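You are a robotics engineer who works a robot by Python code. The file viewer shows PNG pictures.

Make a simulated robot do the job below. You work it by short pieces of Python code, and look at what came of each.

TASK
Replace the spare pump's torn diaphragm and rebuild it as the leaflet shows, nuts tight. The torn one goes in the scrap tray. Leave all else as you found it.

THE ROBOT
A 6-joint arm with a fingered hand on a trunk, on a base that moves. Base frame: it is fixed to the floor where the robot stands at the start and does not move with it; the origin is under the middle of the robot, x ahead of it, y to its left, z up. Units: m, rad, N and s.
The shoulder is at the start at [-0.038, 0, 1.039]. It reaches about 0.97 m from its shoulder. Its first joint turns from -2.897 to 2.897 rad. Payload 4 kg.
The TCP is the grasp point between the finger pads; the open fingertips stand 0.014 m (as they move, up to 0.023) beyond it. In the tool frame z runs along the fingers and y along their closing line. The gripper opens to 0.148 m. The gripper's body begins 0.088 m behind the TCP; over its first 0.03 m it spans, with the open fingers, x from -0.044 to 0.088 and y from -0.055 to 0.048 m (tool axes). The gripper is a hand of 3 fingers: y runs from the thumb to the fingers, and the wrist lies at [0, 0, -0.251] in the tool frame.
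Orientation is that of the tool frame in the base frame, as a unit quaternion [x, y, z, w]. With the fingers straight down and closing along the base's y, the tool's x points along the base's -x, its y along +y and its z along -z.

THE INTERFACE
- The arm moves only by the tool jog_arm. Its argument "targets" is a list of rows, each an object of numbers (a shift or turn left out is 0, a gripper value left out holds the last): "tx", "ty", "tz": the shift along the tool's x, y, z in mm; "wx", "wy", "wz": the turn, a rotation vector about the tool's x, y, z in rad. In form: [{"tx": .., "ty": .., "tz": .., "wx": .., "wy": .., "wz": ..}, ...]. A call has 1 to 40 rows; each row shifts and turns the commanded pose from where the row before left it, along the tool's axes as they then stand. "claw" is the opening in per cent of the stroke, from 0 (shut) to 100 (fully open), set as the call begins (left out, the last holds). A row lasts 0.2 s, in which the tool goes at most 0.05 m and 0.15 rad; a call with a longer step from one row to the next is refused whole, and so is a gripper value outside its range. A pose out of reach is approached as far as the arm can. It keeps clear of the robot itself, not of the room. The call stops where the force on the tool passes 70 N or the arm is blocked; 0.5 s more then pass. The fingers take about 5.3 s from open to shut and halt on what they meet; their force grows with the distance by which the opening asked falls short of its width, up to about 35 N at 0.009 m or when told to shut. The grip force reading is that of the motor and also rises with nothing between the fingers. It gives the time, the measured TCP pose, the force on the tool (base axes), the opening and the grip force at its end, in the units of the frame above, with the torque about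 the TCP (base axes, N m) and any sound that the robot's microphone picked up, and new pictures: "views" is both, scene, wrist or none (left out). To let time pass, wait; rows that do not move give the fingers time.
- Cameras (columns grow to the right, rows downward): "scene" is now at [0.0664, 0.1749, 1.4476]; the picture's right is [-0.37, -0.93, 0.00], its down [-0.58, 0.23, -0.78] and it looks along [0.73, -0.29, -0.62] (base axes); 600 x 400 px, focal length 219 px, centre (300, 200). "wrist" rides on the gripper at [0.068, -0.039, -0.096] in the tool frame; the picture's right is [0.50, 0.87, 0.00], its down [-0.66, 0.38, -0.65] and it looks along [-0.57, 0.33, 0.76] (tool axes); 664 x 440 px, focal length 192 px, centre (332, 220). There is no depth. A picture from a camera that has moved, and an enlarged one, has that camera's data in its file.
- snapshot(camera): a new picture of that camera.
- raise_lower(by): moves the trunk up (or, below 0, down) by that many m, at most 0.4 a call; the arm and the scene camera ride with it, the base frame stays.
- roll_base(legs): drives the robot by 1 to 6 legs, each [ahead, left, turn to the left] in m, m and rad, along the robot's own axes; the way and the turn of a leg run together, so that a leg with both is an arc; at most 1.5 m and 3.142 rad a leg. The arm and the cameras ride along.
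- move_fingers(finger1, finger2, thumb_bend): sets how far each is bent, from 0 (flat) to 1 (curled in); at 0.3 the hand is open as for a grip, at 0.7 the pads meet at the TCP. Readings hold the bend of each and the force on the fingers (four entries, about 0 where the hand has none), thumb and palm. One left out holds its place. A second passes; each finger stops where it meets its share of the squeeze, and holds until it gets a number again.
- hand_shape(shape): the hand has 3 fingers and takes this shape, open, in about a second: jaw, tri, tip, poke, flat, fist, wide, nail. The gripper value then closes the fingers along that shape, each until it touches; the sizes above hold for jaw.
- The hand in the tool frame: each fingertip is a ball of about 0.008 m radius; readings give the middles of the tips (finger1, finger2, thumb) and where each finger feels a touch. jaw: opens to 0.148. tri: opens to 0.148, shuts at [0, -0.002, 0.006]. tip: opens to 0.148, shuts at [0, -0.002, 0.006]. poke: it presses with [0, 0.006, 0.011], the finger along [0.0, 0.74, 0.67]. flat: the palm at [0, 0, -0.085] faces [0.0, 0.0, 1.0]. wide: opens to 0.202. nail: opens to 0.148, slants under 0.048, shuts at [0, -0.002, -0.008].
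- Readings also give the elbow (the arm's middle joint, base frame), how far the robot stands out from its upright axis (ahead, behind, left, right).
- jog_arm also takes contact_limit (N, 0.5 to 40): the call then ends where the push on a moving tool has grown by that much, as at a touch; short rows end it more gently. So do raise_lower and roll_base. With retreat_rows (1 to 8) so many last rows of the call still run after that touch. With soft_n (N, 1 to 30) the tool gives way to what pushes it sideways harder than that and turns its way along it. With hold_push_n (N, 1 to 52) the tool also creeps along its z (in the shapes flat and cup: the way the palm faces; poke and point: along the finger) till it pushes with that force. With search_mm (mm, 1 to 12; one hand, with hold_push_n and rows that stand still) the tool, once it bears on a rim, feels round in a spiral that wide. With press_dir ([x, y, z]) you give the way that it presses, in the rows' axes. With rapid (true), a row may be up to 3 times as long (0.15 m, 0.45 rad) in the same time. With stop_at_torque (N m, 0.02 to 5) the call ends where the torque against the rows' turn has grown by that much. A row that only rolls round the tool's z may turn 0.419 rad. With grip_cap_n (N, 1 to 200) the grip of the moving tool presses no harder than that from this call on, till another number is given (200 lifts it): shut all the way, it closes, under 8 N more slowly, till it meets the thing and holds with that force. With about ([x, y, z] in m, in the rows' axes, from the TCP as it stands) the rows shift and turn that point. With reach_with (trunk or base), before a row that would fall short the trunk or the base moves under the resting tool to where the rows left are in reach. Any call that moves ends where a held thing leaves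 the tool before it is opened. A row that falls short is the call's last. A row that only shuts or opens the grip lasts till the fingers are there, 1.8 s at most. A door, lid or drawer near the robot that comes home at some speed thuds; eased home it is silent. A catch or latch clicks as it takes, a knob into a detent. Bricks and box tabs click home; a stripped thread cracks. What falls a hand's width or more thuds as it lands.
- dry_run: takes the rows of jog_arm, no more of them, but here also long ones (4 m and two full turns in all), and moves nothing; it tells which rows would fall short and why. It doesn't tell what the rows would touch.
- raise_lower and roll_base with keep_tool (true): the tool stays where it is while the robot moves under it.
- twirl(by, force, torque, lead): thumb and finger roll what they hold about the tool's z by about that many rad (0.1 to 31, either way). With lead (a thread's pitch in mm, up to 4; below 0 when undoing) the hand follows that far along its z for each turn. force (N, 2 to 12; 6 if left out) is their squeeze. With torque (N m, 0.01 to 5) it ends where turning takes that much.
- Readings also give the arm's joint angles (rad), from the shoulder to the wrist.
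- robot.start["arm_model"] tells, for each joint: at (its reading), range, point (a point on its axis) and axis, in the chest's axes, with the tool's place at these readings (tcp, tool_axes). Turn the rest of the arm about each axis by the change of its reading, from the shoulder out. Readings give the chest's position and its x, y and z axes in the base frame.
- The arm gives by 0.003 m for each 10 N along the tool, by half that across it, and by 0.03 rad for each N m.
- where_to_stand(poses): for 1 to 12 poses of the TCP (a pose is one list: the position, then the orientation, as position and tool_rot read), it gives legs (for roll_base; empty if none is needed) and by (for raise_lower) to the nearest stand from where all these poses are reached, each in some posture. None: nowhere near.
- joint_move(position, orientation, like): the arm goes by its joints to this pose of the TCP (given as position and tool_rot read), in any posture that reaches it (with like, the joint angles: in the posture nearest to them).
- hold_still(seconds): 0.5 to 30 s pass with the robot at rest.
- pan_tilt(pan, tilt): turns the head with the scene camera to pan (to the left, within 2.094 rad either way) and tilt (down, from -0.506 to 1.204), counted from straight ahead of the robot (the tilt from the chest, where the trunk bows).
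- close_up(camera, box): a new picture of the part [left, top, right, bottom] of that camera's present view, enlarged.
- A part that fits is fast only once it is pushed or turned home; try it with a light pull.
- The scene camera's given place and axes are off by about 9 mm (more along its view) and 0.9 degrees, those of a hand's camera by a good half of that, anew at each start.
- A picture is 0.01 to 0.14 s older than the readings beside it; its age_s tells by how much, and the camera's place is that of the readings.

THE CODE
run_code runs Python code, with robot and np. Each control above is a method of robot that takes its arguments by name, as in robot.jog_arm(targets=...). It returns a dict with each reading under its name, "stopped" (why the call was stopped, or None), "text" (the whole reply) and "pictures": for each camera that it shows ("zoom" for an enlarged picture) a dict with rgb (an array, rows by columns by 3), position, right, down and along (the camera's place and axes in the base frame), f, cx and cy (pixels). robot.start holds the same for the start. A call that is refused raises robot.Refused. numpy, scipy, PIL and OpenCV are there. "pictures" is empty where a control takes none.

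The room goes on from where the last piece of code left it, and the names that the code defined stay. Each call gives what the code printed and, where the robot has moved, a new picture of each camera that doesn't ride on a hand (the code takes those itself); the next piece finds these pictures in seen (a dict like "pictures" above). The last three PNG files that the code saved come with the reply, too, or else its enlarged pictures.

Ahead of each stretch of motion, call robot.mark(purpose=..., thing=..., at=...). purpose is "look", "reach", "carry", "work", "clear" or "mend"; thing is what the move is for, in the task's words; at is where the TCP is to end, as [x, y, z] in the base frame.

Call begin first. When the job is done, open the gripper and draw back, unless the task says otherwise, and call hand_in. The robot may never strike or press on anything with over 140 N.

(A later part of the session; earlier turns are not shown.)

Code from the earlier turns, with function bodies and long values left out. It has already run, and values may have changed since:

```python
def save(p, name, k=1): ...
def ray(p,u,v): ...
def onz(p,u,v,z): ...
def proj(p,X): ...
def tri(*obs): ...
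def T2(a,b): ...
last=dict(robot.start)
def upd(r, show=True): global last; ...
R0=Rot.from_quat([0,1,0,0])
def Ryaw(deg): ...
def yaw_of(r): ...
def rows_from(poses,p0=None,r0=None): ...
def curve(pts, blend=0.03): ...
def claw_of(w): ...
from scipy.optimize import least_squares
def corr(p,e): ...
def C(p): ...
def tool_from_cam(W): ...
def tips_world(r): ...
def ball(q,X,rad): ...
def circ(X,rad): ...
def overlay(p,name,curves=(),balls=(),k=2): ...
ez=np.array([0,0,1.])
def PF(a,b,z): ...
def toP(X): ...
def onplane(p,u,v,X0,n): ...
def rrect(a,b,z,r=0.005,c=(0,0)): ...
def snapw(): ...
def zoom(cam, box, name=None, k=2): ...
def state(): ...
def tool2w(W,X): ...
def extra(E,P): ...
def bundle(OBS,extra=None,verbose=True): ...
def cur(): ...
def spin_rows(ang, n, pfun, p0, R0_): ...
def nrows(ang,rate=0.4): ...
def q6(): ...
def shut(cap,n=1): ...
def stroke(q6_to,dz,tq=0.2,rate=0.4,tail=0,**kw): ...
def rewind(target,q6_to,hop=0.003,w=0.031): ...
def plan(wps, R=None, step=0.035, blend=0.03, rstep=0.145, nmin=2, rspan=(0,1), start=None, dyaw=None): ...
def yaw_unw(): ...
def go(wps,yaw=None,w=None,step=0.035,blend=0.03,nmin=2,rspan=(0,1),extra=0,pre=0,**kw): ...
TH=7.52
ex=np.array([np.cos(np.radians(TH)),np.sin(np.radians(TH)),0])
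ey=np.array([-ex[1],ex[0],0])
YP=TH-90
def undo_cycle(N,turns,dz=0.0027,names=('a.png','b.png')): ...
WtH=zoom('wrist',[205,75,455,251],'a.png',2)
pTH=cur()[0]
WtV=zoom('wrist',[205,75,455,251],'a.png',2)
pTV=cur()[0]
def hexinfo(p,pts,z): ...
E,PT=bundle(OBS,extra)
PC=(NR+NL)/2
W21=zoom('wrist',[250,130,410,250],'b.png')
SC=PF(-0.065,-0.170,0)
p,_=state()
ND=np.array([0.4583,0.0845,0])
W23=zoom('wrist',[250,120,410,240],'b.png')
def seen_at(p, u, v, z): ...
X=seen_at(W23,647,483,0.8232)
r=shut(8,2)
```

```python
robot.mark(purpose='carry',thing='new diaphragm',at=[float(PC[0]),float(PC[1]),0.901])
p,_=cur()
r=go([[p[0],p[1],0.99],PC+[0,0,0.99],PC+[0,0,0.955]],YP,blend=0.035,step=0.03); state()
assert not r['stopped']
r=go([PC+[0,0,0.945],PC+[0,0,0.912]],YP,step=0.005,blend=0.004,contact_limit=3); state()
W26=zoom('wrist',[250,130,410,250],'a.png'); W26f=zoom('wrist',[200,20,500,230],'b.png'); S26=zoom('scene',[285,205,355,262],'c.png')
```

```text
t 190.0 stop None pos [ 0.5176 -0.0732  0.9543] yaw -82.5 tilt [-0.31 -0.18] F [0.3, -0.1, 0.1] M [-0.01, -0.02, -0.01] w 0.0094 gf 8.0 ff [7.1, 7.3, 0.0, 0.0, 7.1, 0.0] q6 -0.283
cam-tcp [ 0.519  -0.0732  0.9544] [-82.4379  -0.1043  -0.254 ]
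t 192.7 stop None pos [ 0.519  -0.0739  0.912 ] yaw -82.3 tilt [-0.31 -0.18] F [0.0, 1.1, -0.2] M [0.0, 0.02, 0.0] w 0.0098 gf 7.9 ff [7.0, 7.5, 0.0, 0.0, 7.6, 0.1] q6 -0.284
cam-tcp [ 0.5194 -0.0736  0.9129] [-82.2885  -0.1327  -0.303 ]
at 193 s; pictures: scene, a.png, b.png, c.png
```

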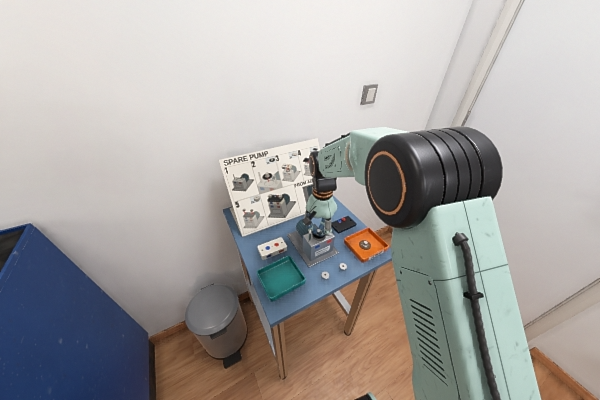

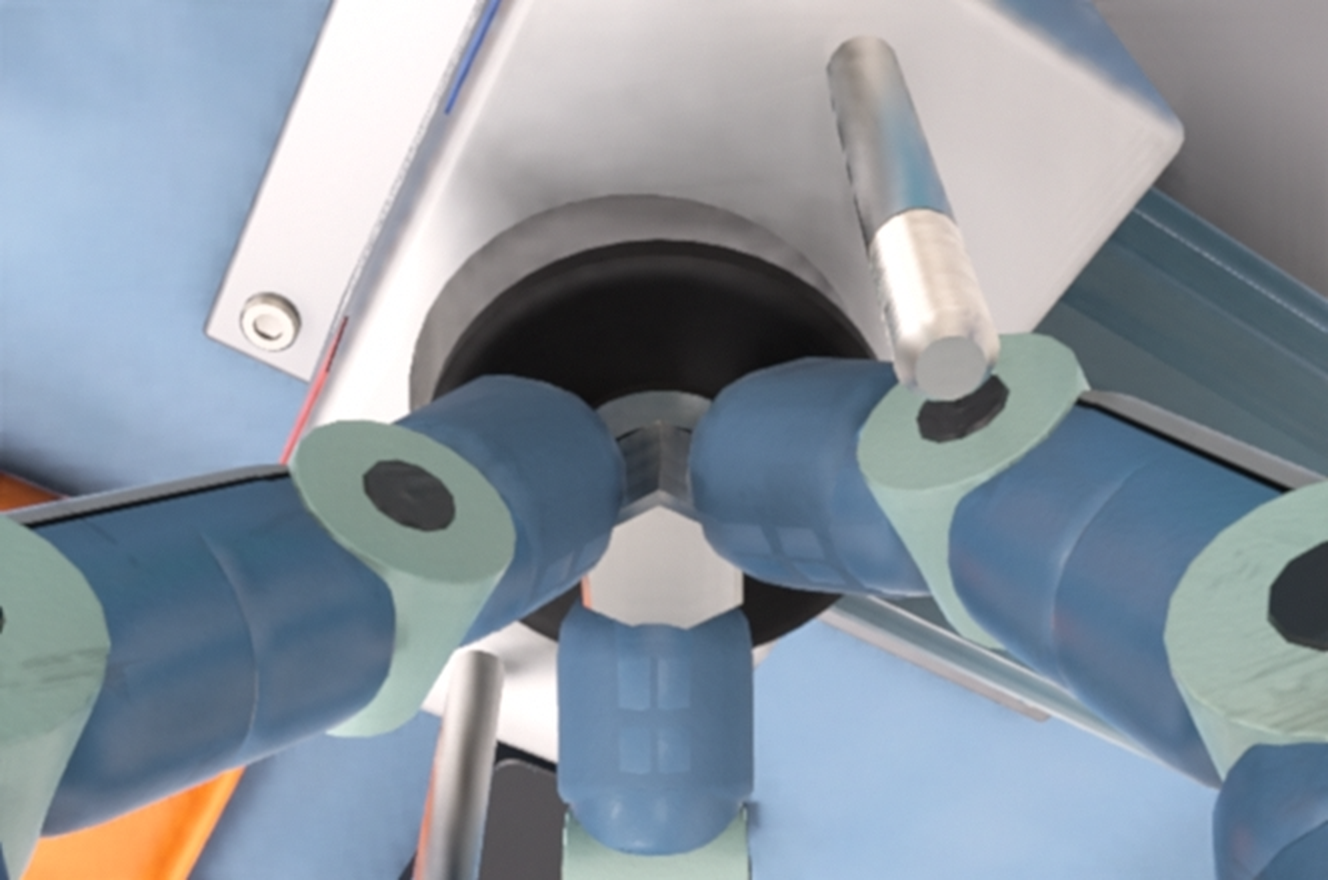

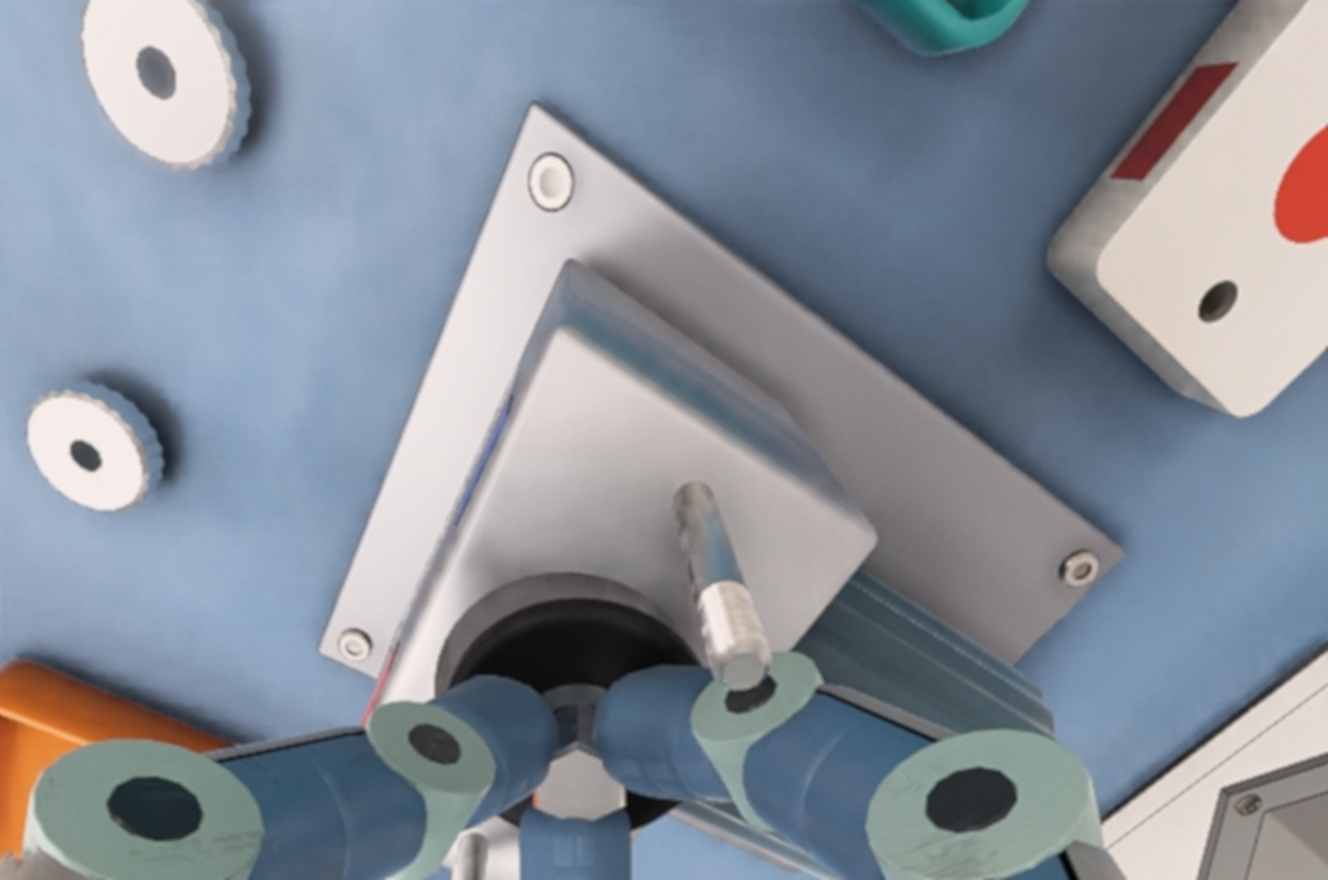

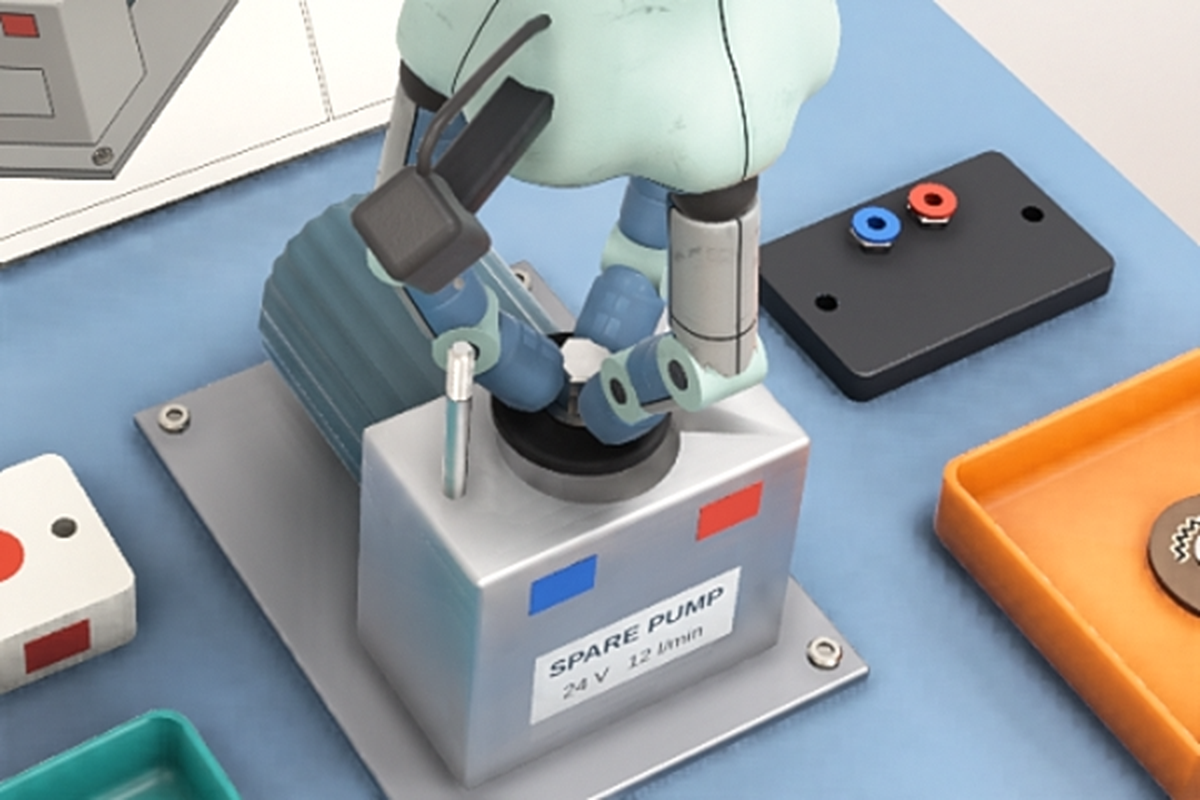

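```python
def pnp(obs,verbose=True):
    # obs: (pic,u,v,name); all of one hand pose. Gives the camera correction and the tool pose
    def res(d):
        out=[]
        for p,u,v,n in obs: out+=list((proj(corr(p,E['w']+d),PT[n])-np.array([u,v])/2)/0.5)
        return np.r_[out,d/np.array([.002]*3+[.002]*3)]
    s=least_squares(res,np.zeros(6),x_scale=0.001)
    p,R=tool_from_cam(corr(obs[0][0],s.x))
    if verbose: print('pnp d',s.x*1000,'res',np.round(s.fun[:-6]*0.5,1),'tool',p,np.degrees((R*R0.inv()).as_euler('ZYX')))
    return s.x,p,R
def at_z(p,d,u,v,z): return onz(corr(p,E['w']+d),u/2,v/2,z)
d,p,R=pnp([(W26f,551,182,'scFL'),(W26f,535,101,'cFL'),(W26f,1081,570,'scBL'),(W26f,1125,552,'cBL'),(W26f,86,456,'tabNutR'),(W26f,156,72,'tabNutL'),(W26,268,326,'scFR'),(W26,951,368,'studL')])
d0,p0,R0_=pnp([(W21,262,374,'scFR'),(W21,197,381,'cFR'),(W21,1015,502,'studL')])
for dz in (0.0005,0.0015,0.0025):
    print(dz,'new',toP(at_z(W26,d,662,571,p[2]-dz)),'old',toP(at_z(W21,d0,657,579,p0[2]-dz)))
def fitcirc(X):
    A=np.c_[2*X[:,:2],np.ones(len(X))]; s=np.linalg.lstsq(A,(X[:,:2]**2).sum(1),rcond=None)[0]; return np.r_[s[:2],X[0,2]],np.sqrt(s[2]+s[:2]@s[:2])
print('seat pts',[np.linalg.norm(toP(at_z(W26,d,u,v,0.8865))[:2]) for u,v in ((411,390),(450,280),(540,212),(640,194),(760,224),(835,287))])
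```

```text
pnp d [-0.2417 -1.      1.0505 -0.5969 -0.4449  2.0254] res [-0.1 -0.3 -0.4  1.   1.1 -0.  -0.3  0.3  0.1 -0.   0.1 -0.1 -0.4 -0.7
  0.1 -0. ] tool [ 0.5196 -0.0734  0.9124] [-82.3854  -0.1272  -0.2055]
pnp d [-0.1337 -0.3208 -0.0403  3.342   0.1073  2.2394] res [-0.1  0.3  0.2 -0.8 -0.   0.1] tool [ 0.5179 -0.0738  0.8998] [-82.8248   0.0522  -0.2077]
0.0005 new [0.0019 0.0015 0.9119] old [0.0001 0.0004 0.8993]
0.0015 new [0.0022 0.0008 0.9109] old [ 0.0005 -0.0003  0.8983]
0.0025 new [0.0026 0.0001 0.9099] old [ 0.0009 -0.001   0.8973]
seat pts [np.float64(0.022254243467123253), np.float64(0.022320642737193412), np.float64(0.022458007866067033), np.float64(0.02244150320153892), np.float64(0.02256472682480781), np.float64(0.022697224535863588)]
at 193 s; pictures: none, as the robot has not moved
```

```python
pc,_=cur(); tgt=pc-0.0019*ex-0.0009*ey
r=go([tgt-[0,0,0.004],tgt-[0,0,0.0155]],None,step=0.0018,blend=0.002,contact_limit=3); state()
W27=zoom('wrist',[250,130,410,250],'a.png'); S27=zoom('scene',[285,205,355,262],'c.png'); print(r.get('touch'))
```

```text
t 195.2 stop stopped in row 10: the force on the tool changed by as much as was asked; the commanded pose now lies on the row's line, as far along as the tool got pos [ 0.5171 -0.0753  0.9032] yaw -82.3 tilt [-0.31 -0.18] F [-1.1, 0.1, -0.6] M [0.01, -0.02, 0.01] w 0.0097 gf 7.9 ff [6.9, 7.3, 0.1, 0.0, 7.4, 0.0] q6 -0.288
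cam-tcp [ 0.5177 -0.075   0.9028] [-82.3141  -0.1236  -0.3076]
[[0.006, 0.0029, 0.0048], [-0.0059, 0.003, 0.0052], [-0.0004, -0.0053, 0.0065]]
at 195 s; pictures: scene, a.png, c.png
```

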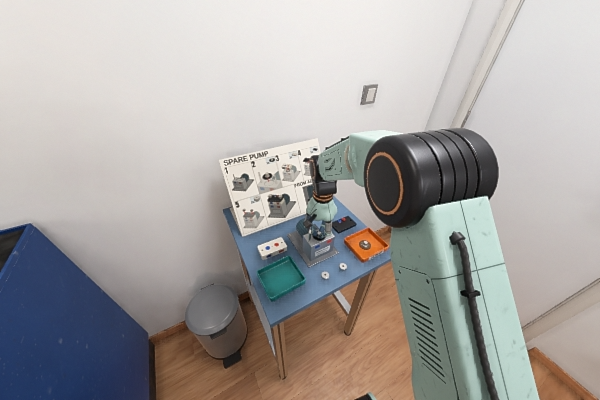

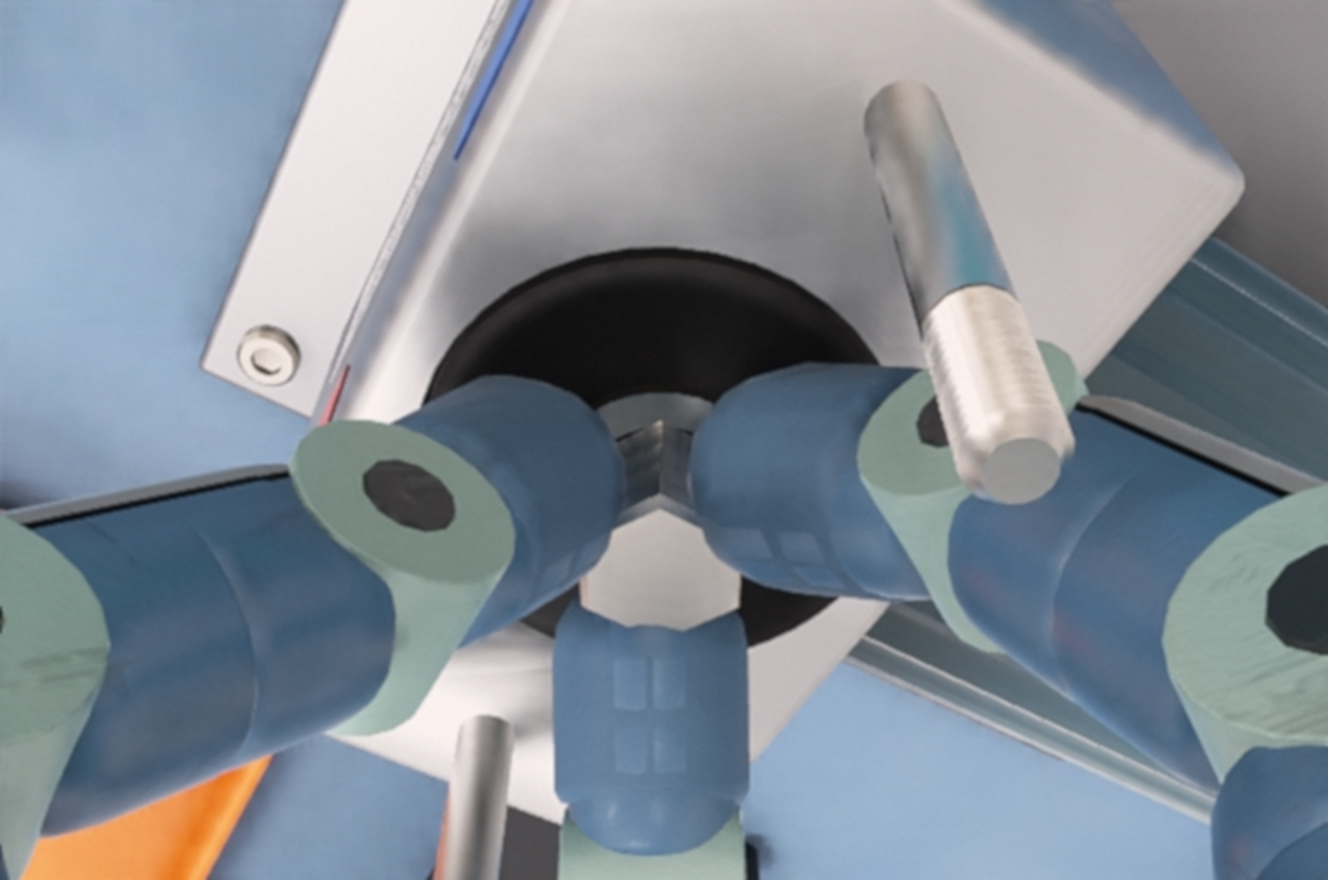

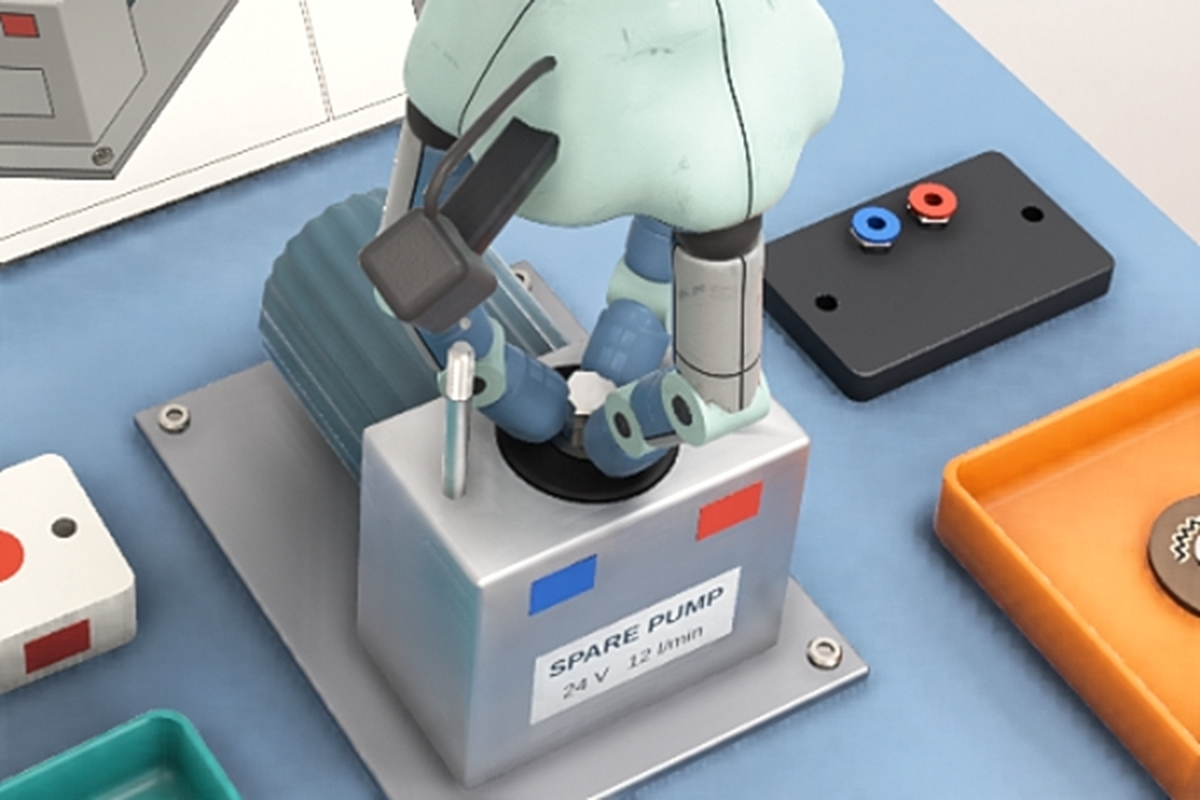

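```python
d,p,R=pnp([(W27,267,359,'scFR'),(W27,202,366,'cFR'),(W27,1021,470,'studL')])
print(toP(at_z(W27,d,661,574,p[2]-0.002)))
robot.mark(purpose='work',thing='new diaphragm',at=[float(PC[0]),float(PC[1]),0.9005])
pc,_=cur()
r=go([pc+0.0005*ey-[0,0,0.004]],None,step=0.0012,extra=2,contact_limit=7); state()
W28=zoom('wrist',[250,130,410,250],'a.png'); S28=zoom('scene',[285,205,355,262],'c.png'); print(r.get('touch'))
```

```text
pnp d [-0.3095 -0.374  -0.0578  1.3702 -0.1146  1.0466] res [-0.2  0.5  0.2 -0.7 -0.   0. ] tool [ 0.5178 -0.0745  0.9021] [-82.3823  -0.0223  -0.2905]
[ 0.0006 -0.0007  0.9001]
t 196.8 stop None pos [ 0.5161 -0.0743  0.8997] yaw -82.3 tilt [-0.31 -0.18] F [-0.3, -1.0, 3.7] M [-0.02, 0.04, -0.02] w 0.0097 gf 8.1 ff [6.6, 8.0, 0.0, 0.1, 7.7, 0.0] q6 -0.286
    mean force [0.49, -0.81, 2.2]
cam-tcp [ 0.5167 -0.0741  0.8997] [-82.2991  -0.127   -0.2676]
[[0.0065, 0.0027, 0.0048], [-0.0059, 0.0024, 0.0066], [-0.001, -0.0058, 0.0059]]
at 197 s; pictures: scene, a.png, c.png
```

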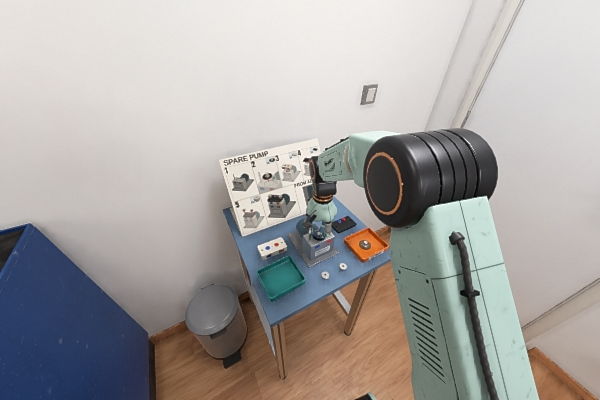

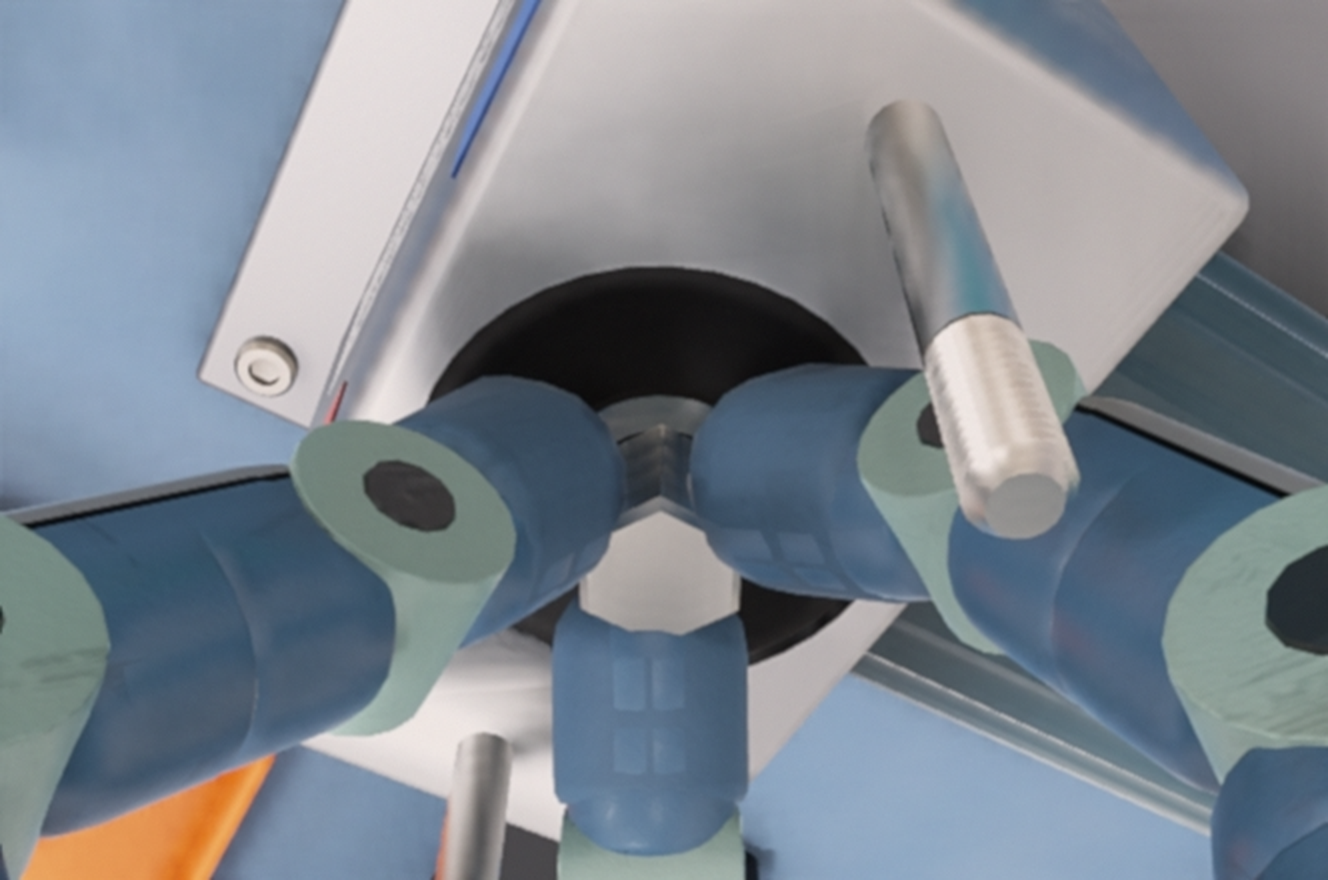

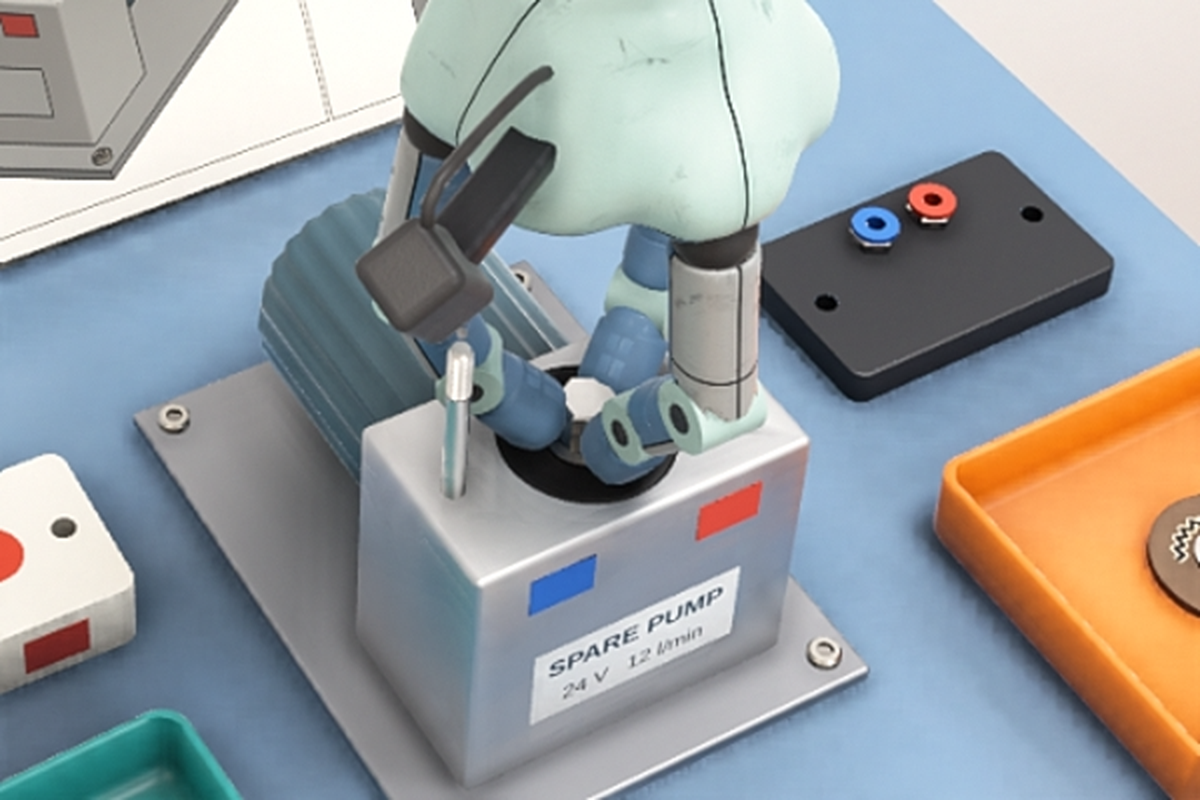

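```python
def plate_pose(p,hl,hr,d=np.zeros(6)):
    from scipy.optimize import brentq
    f=lambda z: np.linalg.norm(at_z(p,d,*hl,z)-at_z(p,d,*hr,z))-0.076
    z=brentq(f,p['position'][2]-0.25,p['position'][2]-0.03); A,B=at_z(p,d,*hl,z),at_z(p,d,*hr,z)
    return (A+B)/2, np.degrees(np.arctan2(-(A-B)[0],(A-B)[1]))
cV,thV=plate_pose(WtV,(696,366),(413,829)); print(cV,thV,pTV)
cH,thH=plate_pose(WtH,(662,303),(402,796)); print(cH,thH,pTH)
robot.mark(purpose='clear',thing='new diaphragm',at=[float(PC[0]),float(PC[1]),0.902])
r=upd(robot.jog_arm(targets=[dict(tz=-0.6)]*3,claw=claw_of(0.028)))
W29=zoom('wrist',[250,130,410,250],'a.png')
GT=np.array([cV[0],cV[1],0])+0.0115*ex
robot.mark(purpose='reach',thing='valve plate',at=[float(GT[0]),float(GT[1]),0.821])
r=go([PC+[0,0,0.99],GT+[0,0,0.99],GT+[0,0,0.848]],thV-90,w=0.088,blend=0.035,step=0.03); state()
W30=zoom('wrist',[205,75,455,251],'b.png')
```

```text
[0.5819 0.079  0.8231] 6.175756747186379 [0.5973 0.0831 0.8223]
[ 0.6014 -0.2291  0.8146] 8.067456970522715 [ 0.6206 -0.2282  0.816 ]
t 198.5 stop None pos [ 0.5159 -0.074   0.9001] yaw -82.3 tilt [-0.31 -0.18] F [-0.2, 0.2, 0.1] M [0.01, 0.0, -0.02] w 0.0284 gf 0.1 ff [0.0, 0.0, 0.1, 0.1, 0.0, 0.0] q6 -0.286
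t 202.6 stop None pos [0.5931 0.079  0.8476] yaw -83.5 tilt [ 0.57 -0.05] F [0.5, -0.8, 0.3] M [-0.01, -0.04, 0.0] w 0.0881 gf 0.1 ff [0.0, 0.0, 0.0, 0.0, 0.0, 0.0] q6 0.031
cam-tcp [0.5943 0.0793 0.8471] [-83.6291  -0.0688   0.6042]
at 203 s; pictures: scene, a.png, b.png
```

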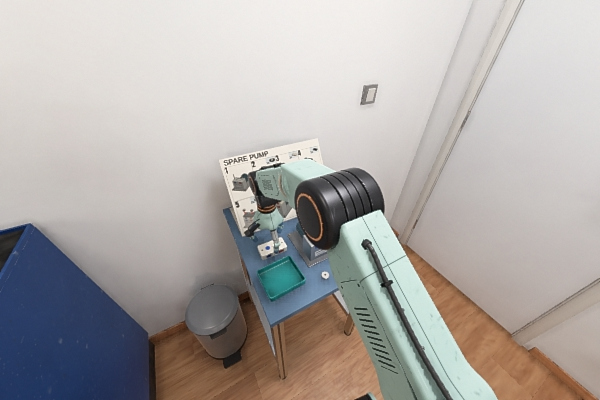

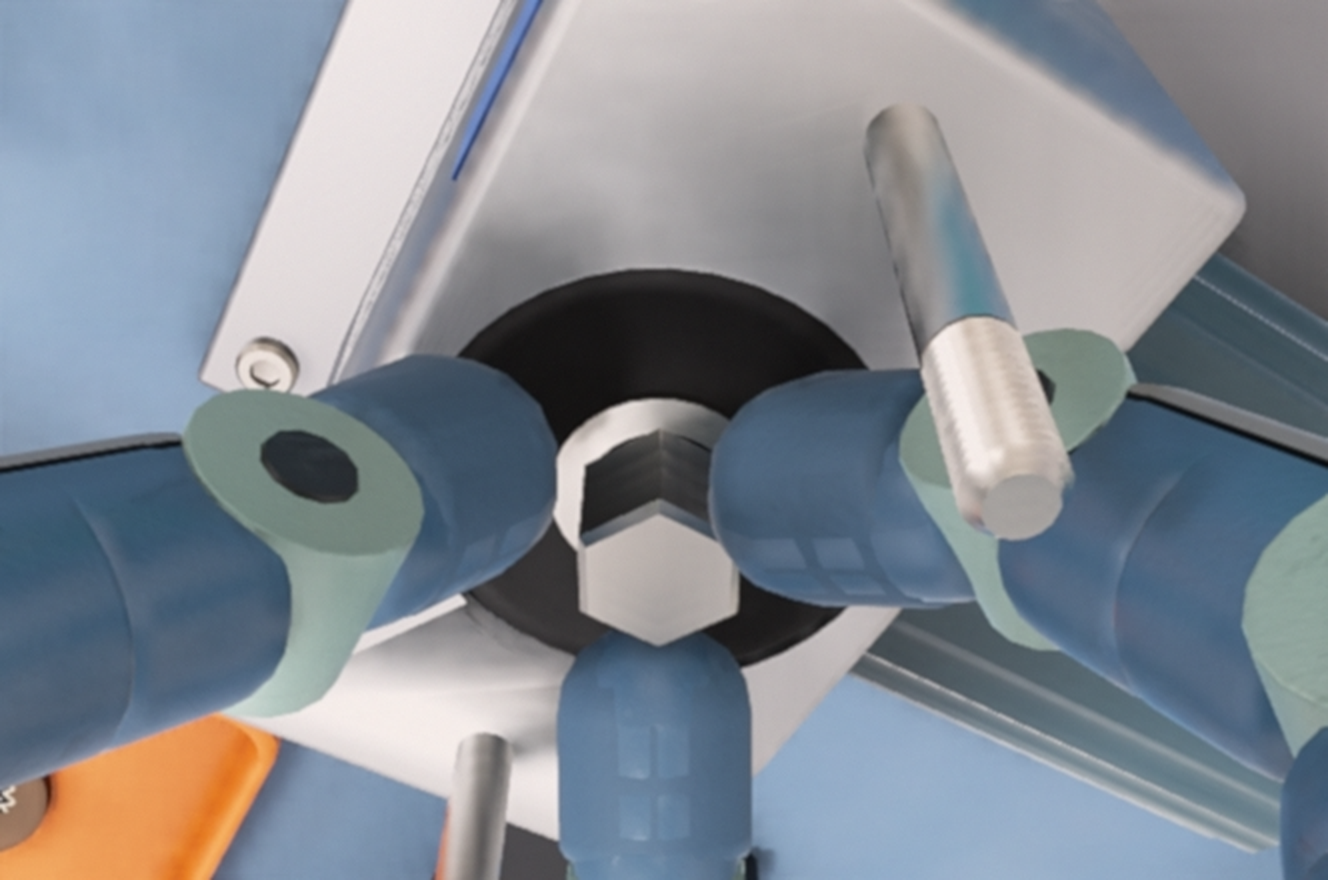

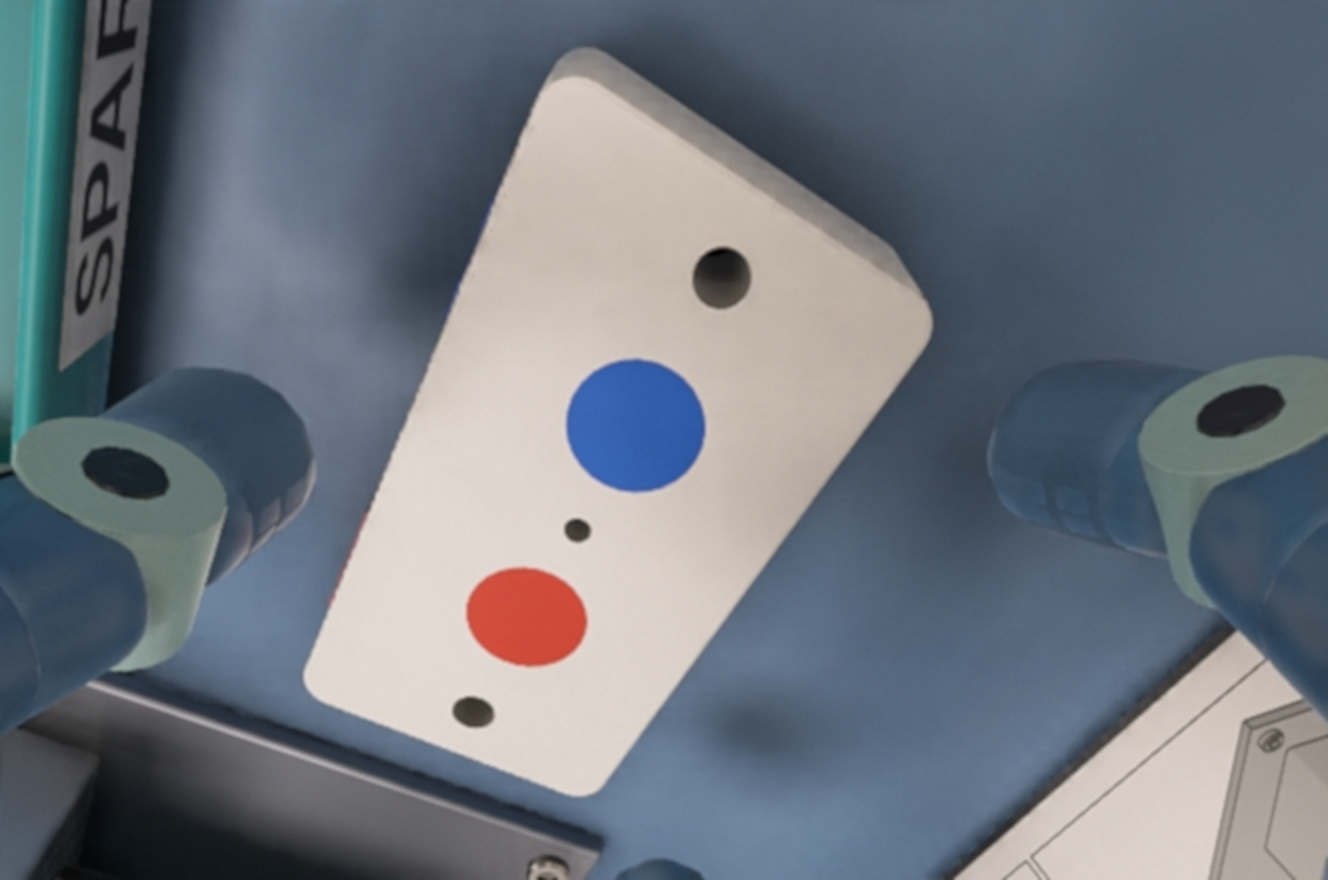

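```python
print(plate_pose(W30,(721,278),(473,712)))
r=go([GT+[0,0,0.8212]],thV-90,step=0.005,contact_limit=4); state()
assert not r['stopped']
W31=zoom('wrist',[205,75,455,251])
r=shut(12,2); state(); print(r.get('touch'),r['bend'],r.get('mean force'))
W32=zoom('wrist',[205,75,455,251],'a.png'); gV=cur()
```

```text
(array([0.5832, 0.0782, 0.8221]), np.float64(6.174112915781235))
t 204.7 stop None pos [0.592  0.0822 0.8226] yaw -84.0 tilt [-0.26  0.39] F [0.3, 0.7, 0.0] M [0.01, 0.02, 0.03] w 0.0881 gf 0.0 ff [0.1, 0.0, 0.1, 0.0, 0.0, 0.0] q6 0.035
cam-tcp [0.5928 0.0819 0.8229] [-84.0775   0.4302  -0.2092]
t 207.0 stop None pos [0.592  0.0824 0.8225] yaw -84.0 tilt [-0.1  0.4] F [0.1, 0.6, 0.4] M [0.03, 0.02, 0.0] w 0.0634 gf 12.7 ff [5.9, 8.3, 0.1, 0.1, 13.9, 0.0] q6 0.035
cam-tcp [0.5928 0.0821 0.8228] [-84.0409   0.4281  -0.1174]
[[0.0276, 0.0135, 0.0045], [-0.0281, 0.0135, 0.0051], [0.0001, -0.0396, 0.0058]] [0.56, 0.57, 0.51] [-0.06, 0.23, 0.13]
at 207 s; pictures: scene, a.png
```

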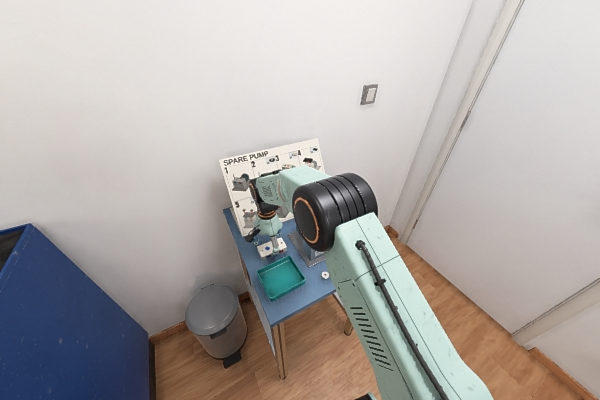

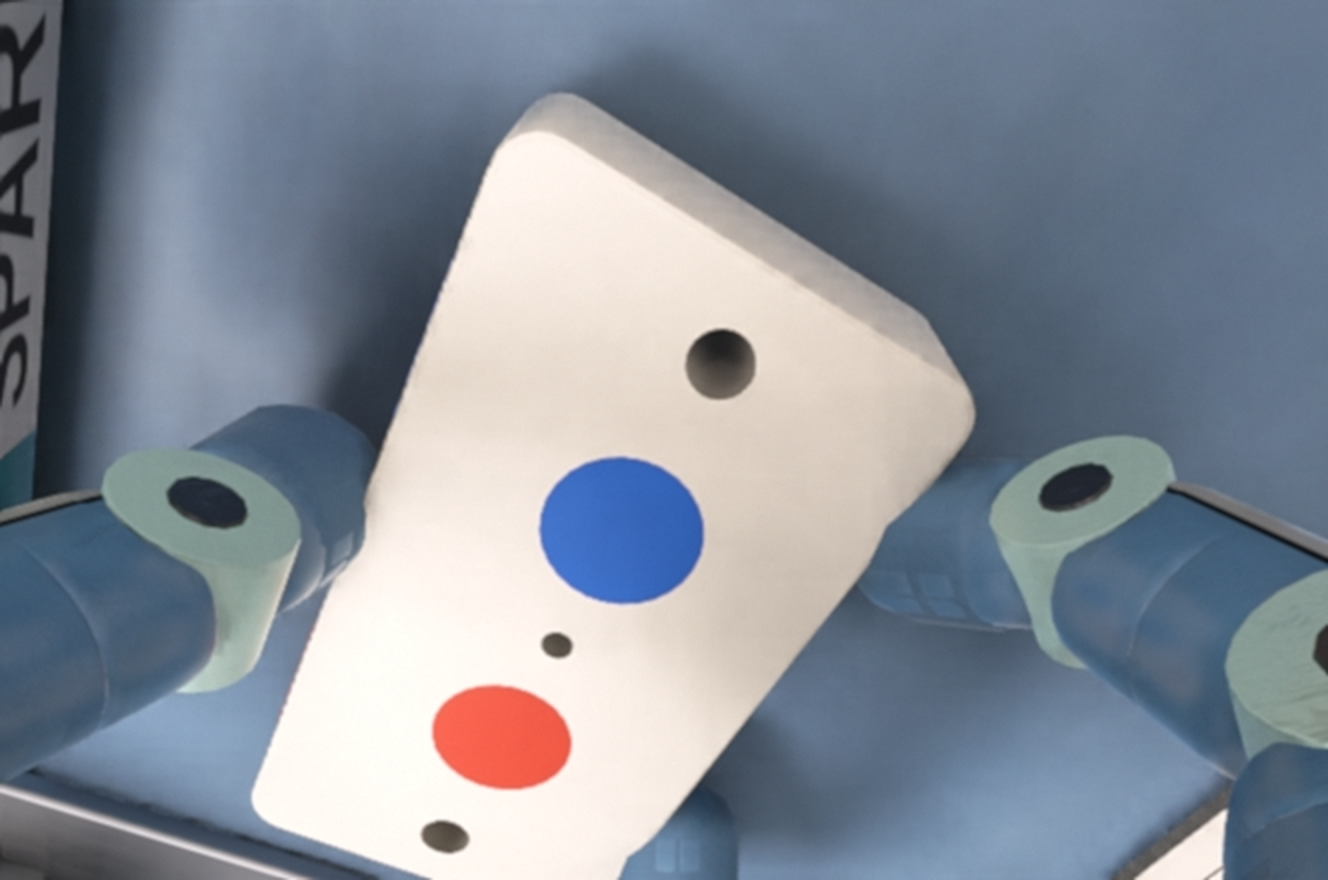

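```python
c,th=plate_pose(W32,(720,364),(445,836)); pt,Rt=tool_from_cam(W32); off=Rt.inv().apply(c-pt); print(c,th,off)
yaw_t=yaw_of(last)+(TH-th); G=PC-Ryaw(yaw_t).apply(off)*[1,1,0]; print(G,yaw_t)
robot.mark(purpose='carry',thing='valve plate',at=[float(G[0]),float(G[1]),0.908])
p,_=cur()
r=go([[p[0],p[1],0.995],G+[0,0,0.995],G+[0,0,0.966]],yaw_t,blend=0.035,step=0.03); state()
W33=zoom('wrist',[205,75,455,251],'a.png'); W33f=zoom('wrist',[200,20,480,215],'b.png'); S33=zoom('scene',[285,198,355,255],'c.png')
```

```text
[0.5809 0.0793 0.8242] 6.669397737050498 [-0.0011 -0.0128 -0.0011]
[ 0.5306 -0.0711  0.    ] -83.14916716231109
t 210.6 stop None pos [ 0.5298 -0.0695  0.967 ] yaw -83.0 tilt [-0.14 -0.33] F [0.9, 0.3, -1.3] M [0.0, 0.0, 0.02] w 0.0636 gf 12.1 ff [7.0, 9.5, 0.0, 0.0, 16.6, 0.0] q6 -0.258
cam-tcp [ 0.5312 -0.0699  0.9671] [-83.0676  -0.2439  -0.1276]
at 211 s; pictures: scene, a.png, b.png, c.png
```

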